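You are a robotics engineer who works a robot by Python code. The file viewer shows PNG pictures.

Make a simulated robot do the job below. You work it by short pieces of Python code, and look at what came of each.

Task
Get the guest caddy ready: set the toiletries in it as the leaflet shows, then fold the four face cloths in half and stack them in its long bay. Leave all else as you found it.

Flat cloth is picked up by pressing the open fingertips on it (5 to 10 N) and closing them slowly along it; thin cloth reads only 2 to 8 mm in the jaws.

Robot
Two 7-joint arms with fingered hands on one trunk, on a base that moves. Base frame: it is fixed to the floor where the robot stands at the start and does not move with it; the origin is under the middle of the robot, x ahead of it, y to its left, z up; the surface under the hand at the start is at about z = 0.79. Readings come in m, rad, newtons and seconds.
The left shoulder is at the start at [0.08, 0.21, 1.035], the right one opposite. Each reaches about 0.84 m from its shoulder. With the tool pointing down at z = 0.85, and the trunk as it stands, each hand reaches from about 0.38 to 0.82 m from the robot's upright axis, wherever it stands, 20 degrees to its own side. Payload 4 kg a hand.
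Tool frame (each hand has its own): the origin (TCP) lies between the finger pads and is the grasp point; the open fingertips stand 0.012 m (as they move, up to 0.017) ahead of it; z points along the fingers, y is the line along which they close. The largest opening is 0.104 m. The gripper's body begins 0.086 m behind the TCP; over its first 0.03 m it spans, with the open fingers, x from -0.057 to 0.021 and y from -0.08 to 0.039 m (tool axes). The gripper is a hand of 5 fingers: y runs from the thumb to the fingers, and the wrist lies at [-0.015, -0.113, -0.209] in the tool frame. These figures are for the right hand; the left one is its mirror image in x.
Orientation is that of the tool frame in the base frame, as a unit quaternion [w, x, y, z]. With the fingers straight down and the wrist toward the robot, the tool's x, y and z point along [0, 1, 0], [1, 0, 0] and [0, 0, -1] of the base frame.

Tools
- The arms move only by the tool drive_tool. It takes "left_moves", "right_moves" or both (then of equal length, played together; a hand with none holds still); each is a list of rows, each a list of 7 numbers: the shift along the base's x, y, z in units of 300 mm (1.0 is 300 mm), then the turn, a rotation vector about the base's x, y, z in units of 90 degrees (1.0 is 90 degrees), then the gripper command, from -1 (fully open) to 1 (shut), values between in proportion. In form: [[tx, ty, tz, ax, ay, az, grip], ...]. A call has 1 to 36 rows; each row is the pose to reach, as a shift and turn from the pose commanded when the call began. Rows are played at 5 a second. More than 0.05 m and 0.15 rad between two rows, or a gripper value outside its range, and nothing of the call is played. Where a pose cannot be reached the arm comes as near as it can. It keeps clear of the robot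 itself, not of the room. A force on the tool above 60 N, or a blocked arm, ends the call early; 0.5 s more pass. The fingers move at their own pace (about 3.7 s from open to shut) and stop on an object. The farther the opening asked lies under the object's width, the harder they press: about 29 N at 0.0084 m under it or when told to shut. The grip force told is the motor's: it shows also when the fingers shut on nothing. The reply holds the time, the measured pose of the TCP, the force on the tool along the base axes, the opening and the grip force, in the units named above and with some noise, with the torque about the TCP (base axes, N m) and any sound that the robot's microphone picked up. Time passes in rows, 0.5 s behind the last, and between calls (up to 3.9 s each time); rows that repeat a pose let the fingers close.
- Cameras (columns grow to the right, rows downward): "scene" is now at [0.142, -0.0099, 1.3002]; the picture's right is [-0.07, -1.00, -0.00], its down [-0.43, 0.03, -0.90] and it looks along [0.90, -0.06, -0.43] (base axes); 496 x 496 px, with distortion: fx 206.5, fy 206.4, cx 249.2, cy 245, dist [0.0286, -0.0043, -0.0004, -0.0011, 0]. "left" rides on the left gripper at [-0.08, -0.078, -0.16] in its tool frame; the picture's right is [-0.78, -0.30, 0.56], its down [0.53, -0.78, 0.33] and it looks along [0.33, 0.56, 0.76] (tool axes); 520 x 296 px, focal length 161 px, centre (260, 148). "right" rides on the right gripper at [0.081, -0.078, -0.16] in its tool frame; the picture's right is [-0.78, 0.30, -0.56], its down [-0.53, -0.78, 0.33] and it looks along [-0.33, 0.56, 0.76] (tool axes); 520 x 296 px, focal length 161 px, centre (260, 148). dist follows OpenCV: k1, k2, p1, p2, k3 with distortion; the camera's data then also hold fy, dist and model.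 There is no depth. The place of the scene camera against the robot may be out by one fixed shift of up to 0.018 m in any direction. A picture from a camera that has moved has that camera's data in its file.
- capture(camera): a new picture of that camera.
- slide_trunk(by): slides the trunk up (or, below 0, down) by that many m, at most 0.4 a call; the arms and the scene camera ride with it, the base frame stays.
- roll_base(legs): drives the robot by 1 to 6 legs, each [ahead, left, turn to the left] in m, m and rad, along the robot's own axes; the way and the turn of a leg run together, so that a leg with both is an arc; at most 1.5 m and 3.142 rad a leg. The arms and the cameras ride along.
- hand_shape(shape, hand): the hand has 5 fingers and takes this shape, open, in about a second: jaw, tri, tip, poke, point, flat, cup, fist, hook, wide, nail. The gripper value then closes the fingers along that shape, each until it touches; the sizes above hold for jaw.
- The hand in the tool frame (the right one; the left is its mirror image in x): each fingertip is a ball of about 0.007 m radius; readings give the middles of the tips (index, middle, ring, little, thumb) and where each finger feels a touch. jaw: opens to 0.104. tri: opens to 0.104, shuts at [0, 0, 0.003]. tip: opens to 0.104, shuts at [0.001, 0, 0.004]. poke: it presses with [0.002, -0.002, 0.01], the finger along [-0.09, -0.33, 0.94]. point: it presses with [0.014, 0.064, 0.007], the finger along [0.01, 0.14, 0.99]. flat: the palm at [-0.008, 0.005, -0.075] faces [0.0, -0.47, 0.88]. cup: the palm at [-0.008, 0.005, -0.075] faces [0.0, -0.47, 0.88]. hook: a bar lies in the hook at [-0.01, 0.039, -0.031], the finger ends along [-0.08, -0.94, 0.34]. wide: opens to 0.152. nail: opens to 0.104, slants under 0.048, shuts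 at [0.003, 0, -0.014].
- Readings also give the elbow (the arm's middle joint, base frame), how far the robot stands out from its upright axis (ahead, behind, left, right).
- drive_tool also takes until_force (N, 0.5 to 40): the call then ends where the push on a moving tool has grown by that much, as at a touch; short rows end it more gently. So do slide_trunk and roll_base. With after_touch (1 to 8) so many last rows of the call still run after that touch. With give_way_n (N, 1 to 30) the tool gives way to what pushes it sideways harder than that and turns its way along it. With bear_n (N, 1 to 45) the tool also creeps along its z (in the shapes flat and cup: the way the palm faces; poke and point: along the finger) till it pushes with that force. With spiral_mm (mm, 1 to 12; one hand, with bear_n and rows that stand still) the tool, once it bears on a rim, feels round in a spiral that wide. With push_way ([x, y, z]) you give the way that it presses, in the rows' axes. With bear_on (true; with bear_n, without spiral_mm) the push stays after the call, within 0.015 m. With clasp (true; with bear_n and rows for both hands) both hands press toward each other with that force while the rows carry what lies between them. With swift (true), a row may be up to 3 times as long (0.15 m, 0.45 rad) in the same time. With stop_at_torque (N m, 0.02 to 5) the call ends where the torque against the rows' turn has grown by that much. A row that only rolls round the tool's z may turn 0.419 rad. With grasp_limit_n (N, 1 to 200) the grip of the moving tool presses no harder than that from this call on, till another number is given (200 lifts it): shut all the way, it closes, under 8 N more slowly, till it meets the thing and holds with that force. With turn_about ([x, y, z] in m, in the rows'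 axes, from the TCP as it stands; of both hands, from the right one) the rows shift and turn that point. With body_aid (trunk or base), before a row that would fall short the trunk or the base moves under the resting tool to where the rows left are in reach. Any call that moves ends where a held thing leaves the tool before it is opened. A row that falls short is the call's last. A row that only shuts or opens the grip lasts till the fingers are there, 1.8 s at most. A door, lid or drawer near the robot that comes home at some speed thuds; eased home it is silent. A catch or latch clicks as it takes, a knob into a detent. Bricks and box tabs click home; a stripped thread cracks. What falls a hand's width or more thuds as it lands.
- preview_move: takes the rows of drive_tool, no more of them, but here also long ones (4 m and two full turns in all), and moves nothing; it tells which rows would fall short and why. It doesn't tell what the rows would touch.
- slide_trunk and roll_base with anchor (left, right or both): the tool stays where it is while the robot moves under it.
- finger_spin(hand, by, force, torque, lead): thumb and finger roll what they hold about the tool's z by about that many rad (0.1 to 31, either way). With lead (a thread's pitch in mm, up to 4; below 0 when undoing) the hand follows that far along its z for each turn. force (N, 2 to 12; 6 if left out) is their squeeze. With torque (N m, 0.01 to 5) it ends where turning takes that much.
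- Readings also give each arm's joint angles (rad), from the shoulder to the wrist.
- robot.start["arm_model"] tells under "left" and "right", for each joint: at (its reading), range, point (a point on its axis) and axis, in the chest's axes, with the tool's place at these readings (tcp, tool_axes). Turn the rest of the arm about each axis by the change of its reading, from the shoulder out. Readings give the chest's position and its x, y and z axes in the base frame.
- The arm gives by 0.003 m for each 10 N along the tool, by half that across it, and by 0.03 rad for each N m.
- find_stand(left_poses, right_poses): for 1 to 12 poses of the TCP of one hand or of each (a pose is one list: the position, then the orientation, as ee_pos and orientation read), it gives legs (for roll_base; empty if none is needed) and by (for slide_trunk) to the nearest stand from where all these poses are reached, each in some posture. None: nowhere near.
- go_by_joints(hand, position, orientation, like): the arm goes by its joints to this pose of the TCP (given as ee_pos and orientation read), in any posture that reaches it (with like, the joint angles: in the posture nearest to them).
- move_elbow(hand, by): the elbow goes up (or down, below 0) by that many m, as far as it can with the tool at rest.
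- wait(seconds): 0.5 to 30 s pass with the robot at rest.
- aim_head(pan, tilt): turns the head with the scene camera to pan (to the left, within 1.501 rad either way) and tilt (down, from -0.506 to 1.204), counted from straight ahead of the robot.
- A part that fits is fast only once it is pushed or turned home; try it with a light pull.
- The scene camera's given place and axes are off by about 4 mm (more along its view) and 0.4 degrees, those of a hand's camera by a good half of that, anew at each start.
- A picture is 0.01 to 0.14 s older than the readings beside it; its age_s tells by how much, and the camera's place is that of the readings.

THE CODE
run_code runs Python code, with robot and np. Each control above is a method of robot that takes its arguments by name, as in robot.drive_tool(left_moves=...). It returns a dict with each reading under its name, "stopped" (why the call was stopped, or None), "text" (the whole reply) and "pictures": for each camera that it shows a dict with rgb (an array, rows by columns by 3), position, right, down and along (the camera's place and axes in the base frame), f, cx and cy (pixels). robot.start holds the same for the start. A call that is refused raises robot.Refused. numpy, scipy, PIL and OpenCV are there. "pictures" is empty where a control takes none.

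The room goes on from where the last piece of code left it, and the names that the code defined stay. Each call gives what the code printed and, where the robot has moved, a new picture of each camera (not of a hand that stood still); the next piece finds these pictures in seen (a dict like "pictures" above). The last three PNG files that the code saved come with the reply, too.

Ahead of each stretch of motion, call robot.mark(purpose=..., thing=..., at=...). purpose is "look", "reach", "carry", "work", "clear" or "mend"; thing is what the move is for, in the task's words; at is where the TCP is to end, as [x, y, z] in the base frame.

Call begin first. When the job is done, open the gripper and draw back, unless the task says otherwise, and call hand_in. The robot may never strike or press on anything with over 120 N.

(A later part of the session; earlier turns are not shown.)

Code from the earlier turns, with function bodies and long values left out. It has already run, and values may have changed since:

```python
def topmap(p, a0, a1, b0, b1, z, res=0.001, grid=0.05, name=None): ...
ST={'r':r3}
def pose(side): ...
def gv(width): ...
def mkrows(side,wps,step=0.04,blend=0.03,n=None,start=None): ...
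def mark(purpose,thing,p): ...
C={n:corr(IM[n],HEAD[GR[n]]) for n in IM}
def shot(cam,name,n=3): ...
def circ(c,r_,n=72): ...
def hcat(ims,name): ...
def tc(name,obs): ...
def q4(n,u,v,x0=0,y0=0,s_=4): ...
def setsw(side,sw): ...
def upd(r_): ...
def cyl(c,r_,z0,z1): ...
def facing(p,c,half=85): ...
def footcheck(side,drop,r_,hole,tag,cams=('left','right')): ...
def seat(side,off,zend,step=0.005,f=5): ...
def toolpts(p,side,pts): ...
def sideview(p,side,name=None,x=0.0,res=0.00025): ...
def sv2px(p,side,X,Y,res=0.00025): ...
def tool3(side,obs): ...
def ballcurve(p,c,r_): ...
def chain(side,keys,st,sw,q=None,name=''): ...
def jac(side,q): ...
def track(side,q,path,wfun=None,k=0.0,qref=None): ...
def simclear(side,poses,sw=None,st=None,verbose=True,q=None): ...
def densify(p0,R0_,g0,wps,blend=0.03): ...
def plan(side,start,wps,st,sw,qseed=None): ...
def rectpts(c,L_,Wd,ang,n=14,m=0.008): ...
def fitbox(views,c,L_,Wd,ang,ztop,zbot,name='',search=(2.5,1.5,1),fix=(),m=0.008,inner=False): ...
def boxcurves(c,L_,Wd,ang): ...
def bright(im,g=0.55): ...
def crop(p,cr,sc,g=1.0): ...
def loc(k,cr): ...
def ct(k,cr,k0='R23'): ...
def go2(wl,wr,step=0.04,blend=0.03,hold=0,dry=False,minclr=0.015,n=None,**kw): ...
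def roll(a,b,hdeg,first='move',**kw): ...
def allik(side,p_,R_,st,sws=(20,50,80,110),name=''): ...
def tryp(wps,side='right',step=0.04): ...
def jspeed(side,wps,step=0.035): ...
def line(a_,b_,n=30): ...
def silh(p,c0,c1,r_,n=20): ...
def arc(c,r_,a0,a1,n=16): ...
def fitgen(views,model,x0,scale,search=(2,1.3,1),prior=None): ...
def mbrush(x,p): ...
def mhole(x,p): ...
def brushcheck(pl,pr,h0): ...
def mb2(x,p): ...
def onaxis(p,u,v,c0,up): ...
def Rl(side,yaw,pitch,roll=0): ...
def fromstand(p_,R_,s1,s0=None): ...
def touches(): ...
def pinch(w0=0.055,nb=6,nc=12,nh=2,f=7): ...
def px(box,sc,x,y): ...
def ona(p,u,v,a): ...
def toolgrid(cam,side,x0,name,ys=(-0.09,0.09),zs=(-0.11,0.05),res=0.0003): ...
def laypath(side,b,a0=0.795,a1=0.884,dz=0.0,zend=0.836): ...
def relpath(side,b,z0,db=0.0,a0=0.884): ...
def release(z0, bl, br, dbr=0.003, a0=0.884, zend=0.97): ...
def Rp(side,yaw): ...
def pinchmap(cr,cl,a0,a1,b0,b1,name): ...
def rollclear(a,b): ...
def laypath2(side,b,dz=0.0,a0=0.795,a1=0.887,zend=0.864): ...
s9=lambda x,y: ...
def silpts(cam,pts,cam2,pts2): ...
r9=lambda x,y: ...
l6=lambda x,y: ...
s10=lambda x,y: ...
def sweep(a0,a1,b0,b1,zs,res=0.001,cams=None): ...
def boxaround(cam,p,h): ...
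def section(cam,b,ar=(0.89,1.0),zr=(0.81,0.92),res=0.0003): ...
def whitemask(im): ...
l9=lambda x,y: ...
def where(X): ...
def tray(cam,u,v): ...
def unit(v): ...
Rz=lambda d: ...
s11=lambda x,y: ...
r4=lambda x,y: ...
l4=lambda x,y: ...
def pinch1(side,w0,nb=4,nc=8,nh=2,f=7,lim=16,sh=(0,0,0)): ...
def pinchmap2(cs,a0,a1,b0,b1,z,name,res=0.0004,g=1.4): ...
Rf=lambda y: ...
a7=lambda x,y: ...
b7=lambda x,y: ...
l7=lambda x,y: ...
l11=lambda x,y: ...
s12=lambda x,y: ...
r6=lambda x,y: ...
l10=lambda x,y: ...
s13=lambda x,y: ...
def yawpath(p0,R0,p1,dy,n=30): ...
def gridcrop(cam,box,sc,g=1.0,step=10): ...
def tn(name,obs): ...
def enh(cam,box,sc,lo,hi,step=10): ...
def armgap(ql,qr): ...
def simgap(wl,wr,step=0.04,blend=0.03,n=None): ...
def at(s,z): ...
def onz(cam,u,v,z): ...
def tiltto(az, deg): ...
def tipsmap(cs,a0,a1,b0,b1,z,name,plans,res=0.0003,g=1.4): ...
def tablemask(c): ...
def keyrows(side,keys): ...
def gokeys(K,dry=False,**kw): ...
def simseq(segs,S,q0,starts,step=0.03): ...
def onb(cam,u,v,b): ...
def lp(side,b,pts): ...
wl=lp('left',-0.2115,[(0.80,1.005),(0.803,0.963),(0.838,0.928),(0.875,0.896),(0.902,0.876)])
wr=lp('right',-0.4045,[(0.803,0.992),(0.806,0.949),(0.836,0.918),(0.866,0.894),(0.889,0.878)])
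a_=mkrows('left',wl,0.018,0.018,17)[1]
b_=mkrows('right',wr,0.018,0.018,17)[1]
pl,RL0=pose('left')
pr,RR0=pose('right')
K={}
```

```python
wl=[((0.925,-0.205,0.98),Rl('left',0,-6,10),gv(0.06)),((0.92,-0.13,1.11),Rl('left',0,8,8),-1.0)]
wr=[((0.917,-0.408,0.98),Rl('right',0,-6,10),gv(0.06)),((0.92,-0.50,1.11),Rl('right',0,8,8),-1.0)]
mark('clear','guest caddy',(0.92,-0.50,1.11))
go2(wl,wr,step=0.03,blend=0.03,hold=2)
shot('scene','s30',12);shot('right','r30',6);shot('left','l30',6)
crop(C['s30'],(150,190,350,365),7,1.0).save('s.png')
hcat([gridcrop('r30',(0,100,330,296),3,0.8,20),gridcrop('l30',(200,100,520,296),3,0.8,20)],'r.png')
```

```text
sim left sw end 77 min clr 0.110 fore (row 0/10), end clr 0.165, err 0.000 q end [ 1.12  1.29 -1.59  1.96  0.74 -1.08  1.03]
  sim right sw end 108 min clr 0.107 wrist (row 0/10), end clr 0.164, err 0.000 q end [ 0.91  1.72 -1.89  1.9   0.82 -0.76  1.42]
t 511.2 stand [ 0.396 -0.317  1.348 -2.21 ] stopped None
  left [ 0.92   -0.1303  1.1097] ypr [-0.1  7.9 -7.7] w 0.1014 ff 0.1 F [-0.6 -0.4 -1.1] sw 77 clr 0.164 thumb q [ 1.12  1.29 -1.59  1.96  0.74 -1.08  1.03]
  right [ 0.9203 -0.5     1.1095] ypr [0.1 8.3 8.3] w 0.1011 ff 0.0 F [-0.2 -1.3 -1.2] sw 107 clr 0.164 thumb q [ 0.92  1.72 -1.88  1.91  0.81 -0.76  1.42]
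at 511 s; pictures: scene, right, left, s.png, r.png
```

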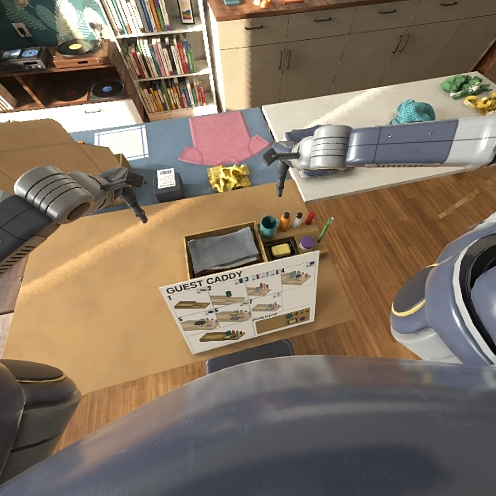

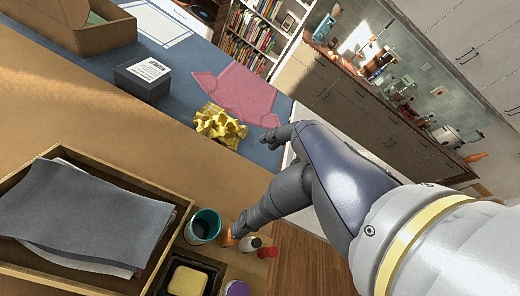

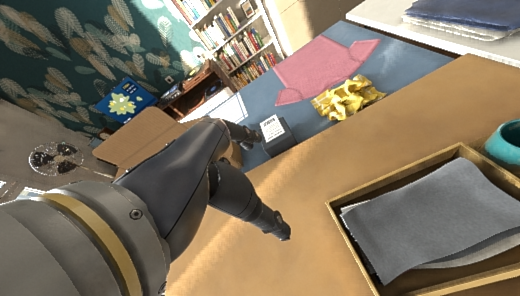

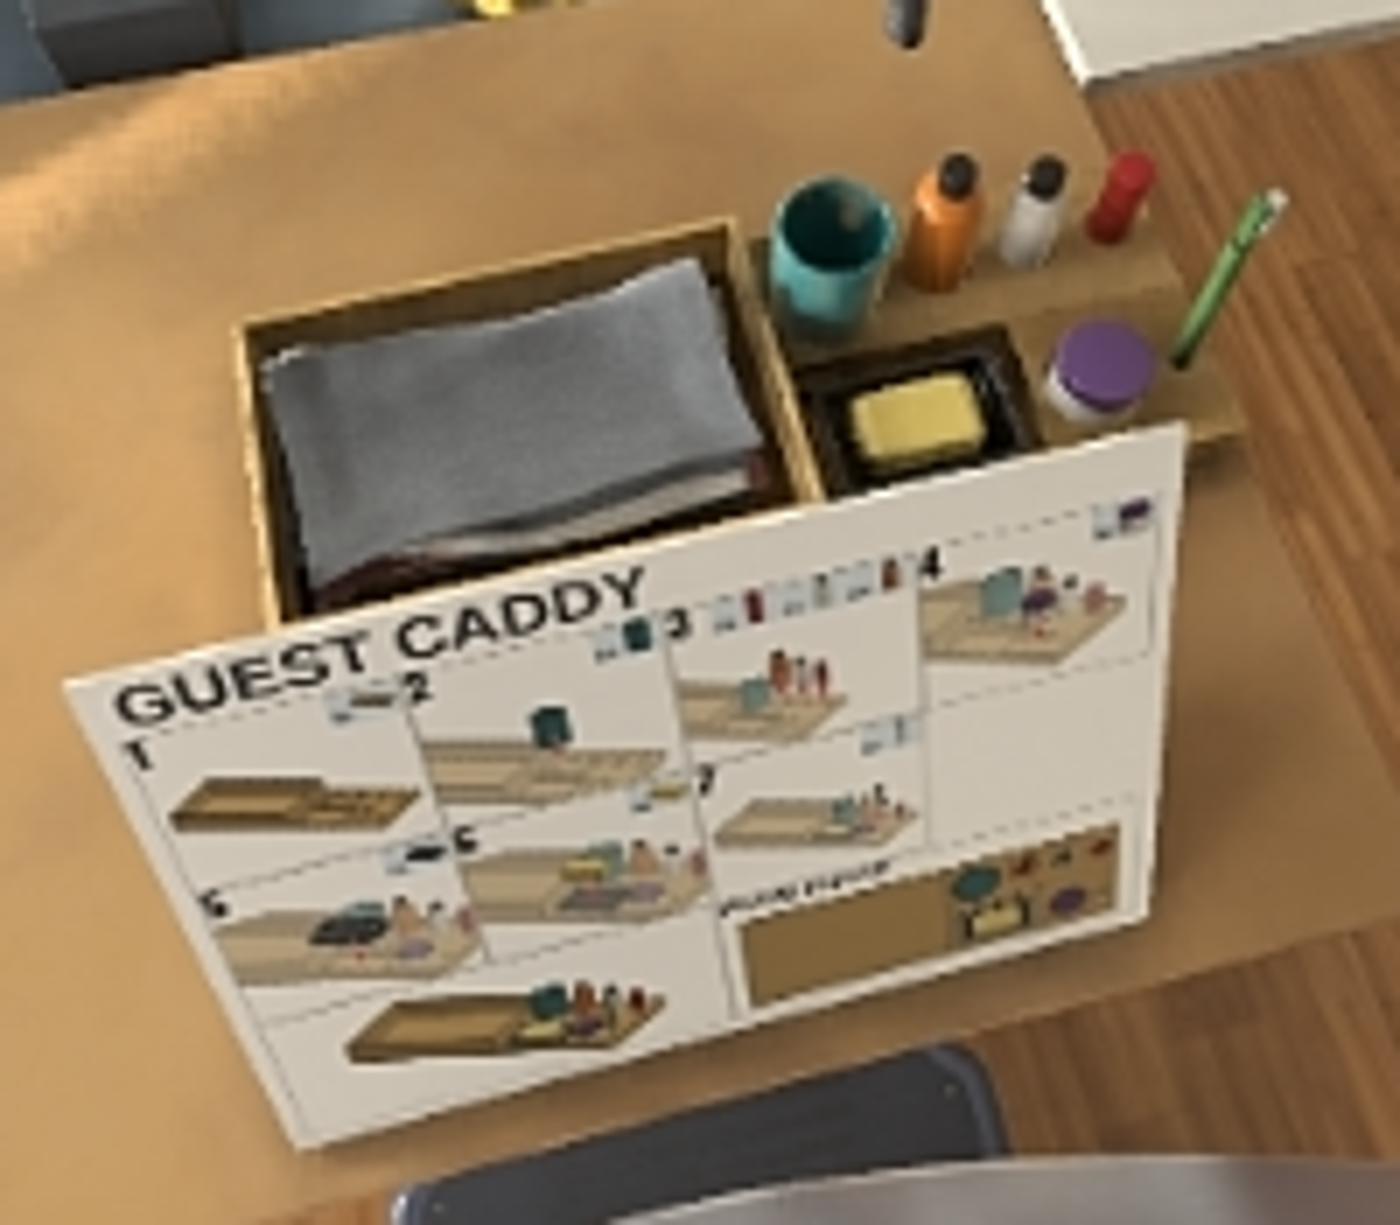

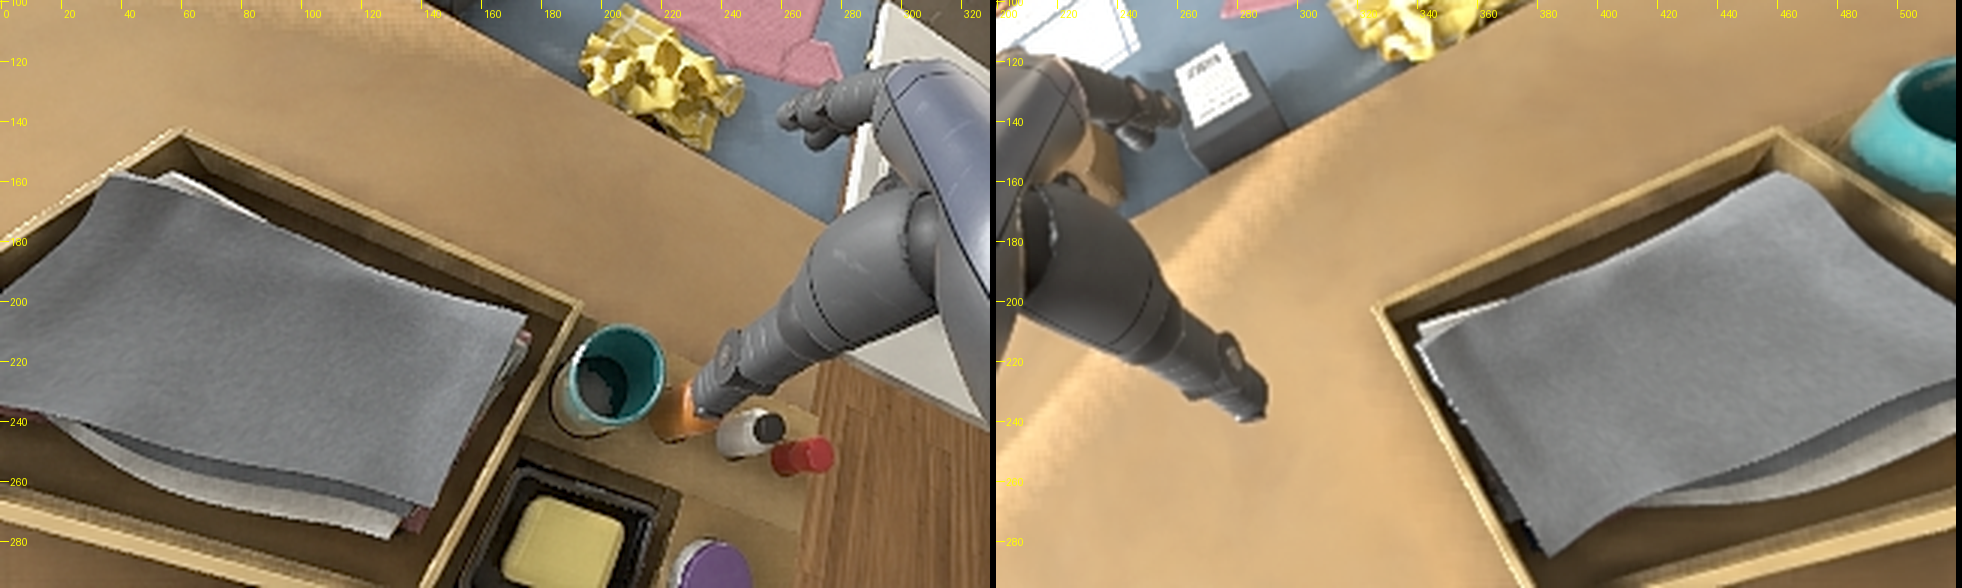

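```python
tn('grey top nearL',[('r29',26.5,195),('l29',304.5,278)]);tn('grey low nearL',[('r29',33.5,175.5),('l29',292,262)])
tn('grey top nearR',[('r29',234.5,250.5),('l29',507.5,185.5)]);tn('grey low nearR',[('r29',222.5,250.5),('l29',496.5,196.5)])
tn('grey foldL',[('r30',38,157),('l30',341,215)]);tn('grey foldR',[('r30',175,205),('l30',461,157)])
tn('bay far-left',[('r30',59.5,142),('l30',325,202)]);tn('bay far-right',[('r30',193,201),('l30',460,142)])
a=C['s30']['rgb'].astype(float);shot('scene','s31',12);b=C['s31']['rgb'].astype(float)
print('change in caddy area',np.abs(a-b)[205:285,180:340].mean().round(2),np.abs(a-b)[205:285,180:340].max())
```

```text
grey top nearL [ 0.7857 -0.1908  0.8365] [0. 0.]
grey low nearL [ 0.8065 -0.1828  0.8367] [0.9 0.9]
grey top nearR [ 0.8078 -0.4396  0.8412] [0.2 0.2]
grey low nearR [ 0.8034 -0.4217  0.8458] [0.4 0.4]
grey foldL     [ 0.9049 -0.187   0.8701] [0.1 0.1]
grey foldR     [ 0.9209 -0.4272  0.8632] [0.4 0.4]
bay far-left   [ 0.9494 -0.1694  0.8454] [0.4 0.4]
bay far-right  [ 0.9489 -0.4573  0.8497] [0.7 0.7]
change in caddy area 0.26 2.0
at 511 s; pictures: none, as the robot has not moved
```

Request:
hand_in()

```text
Handed in.
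```

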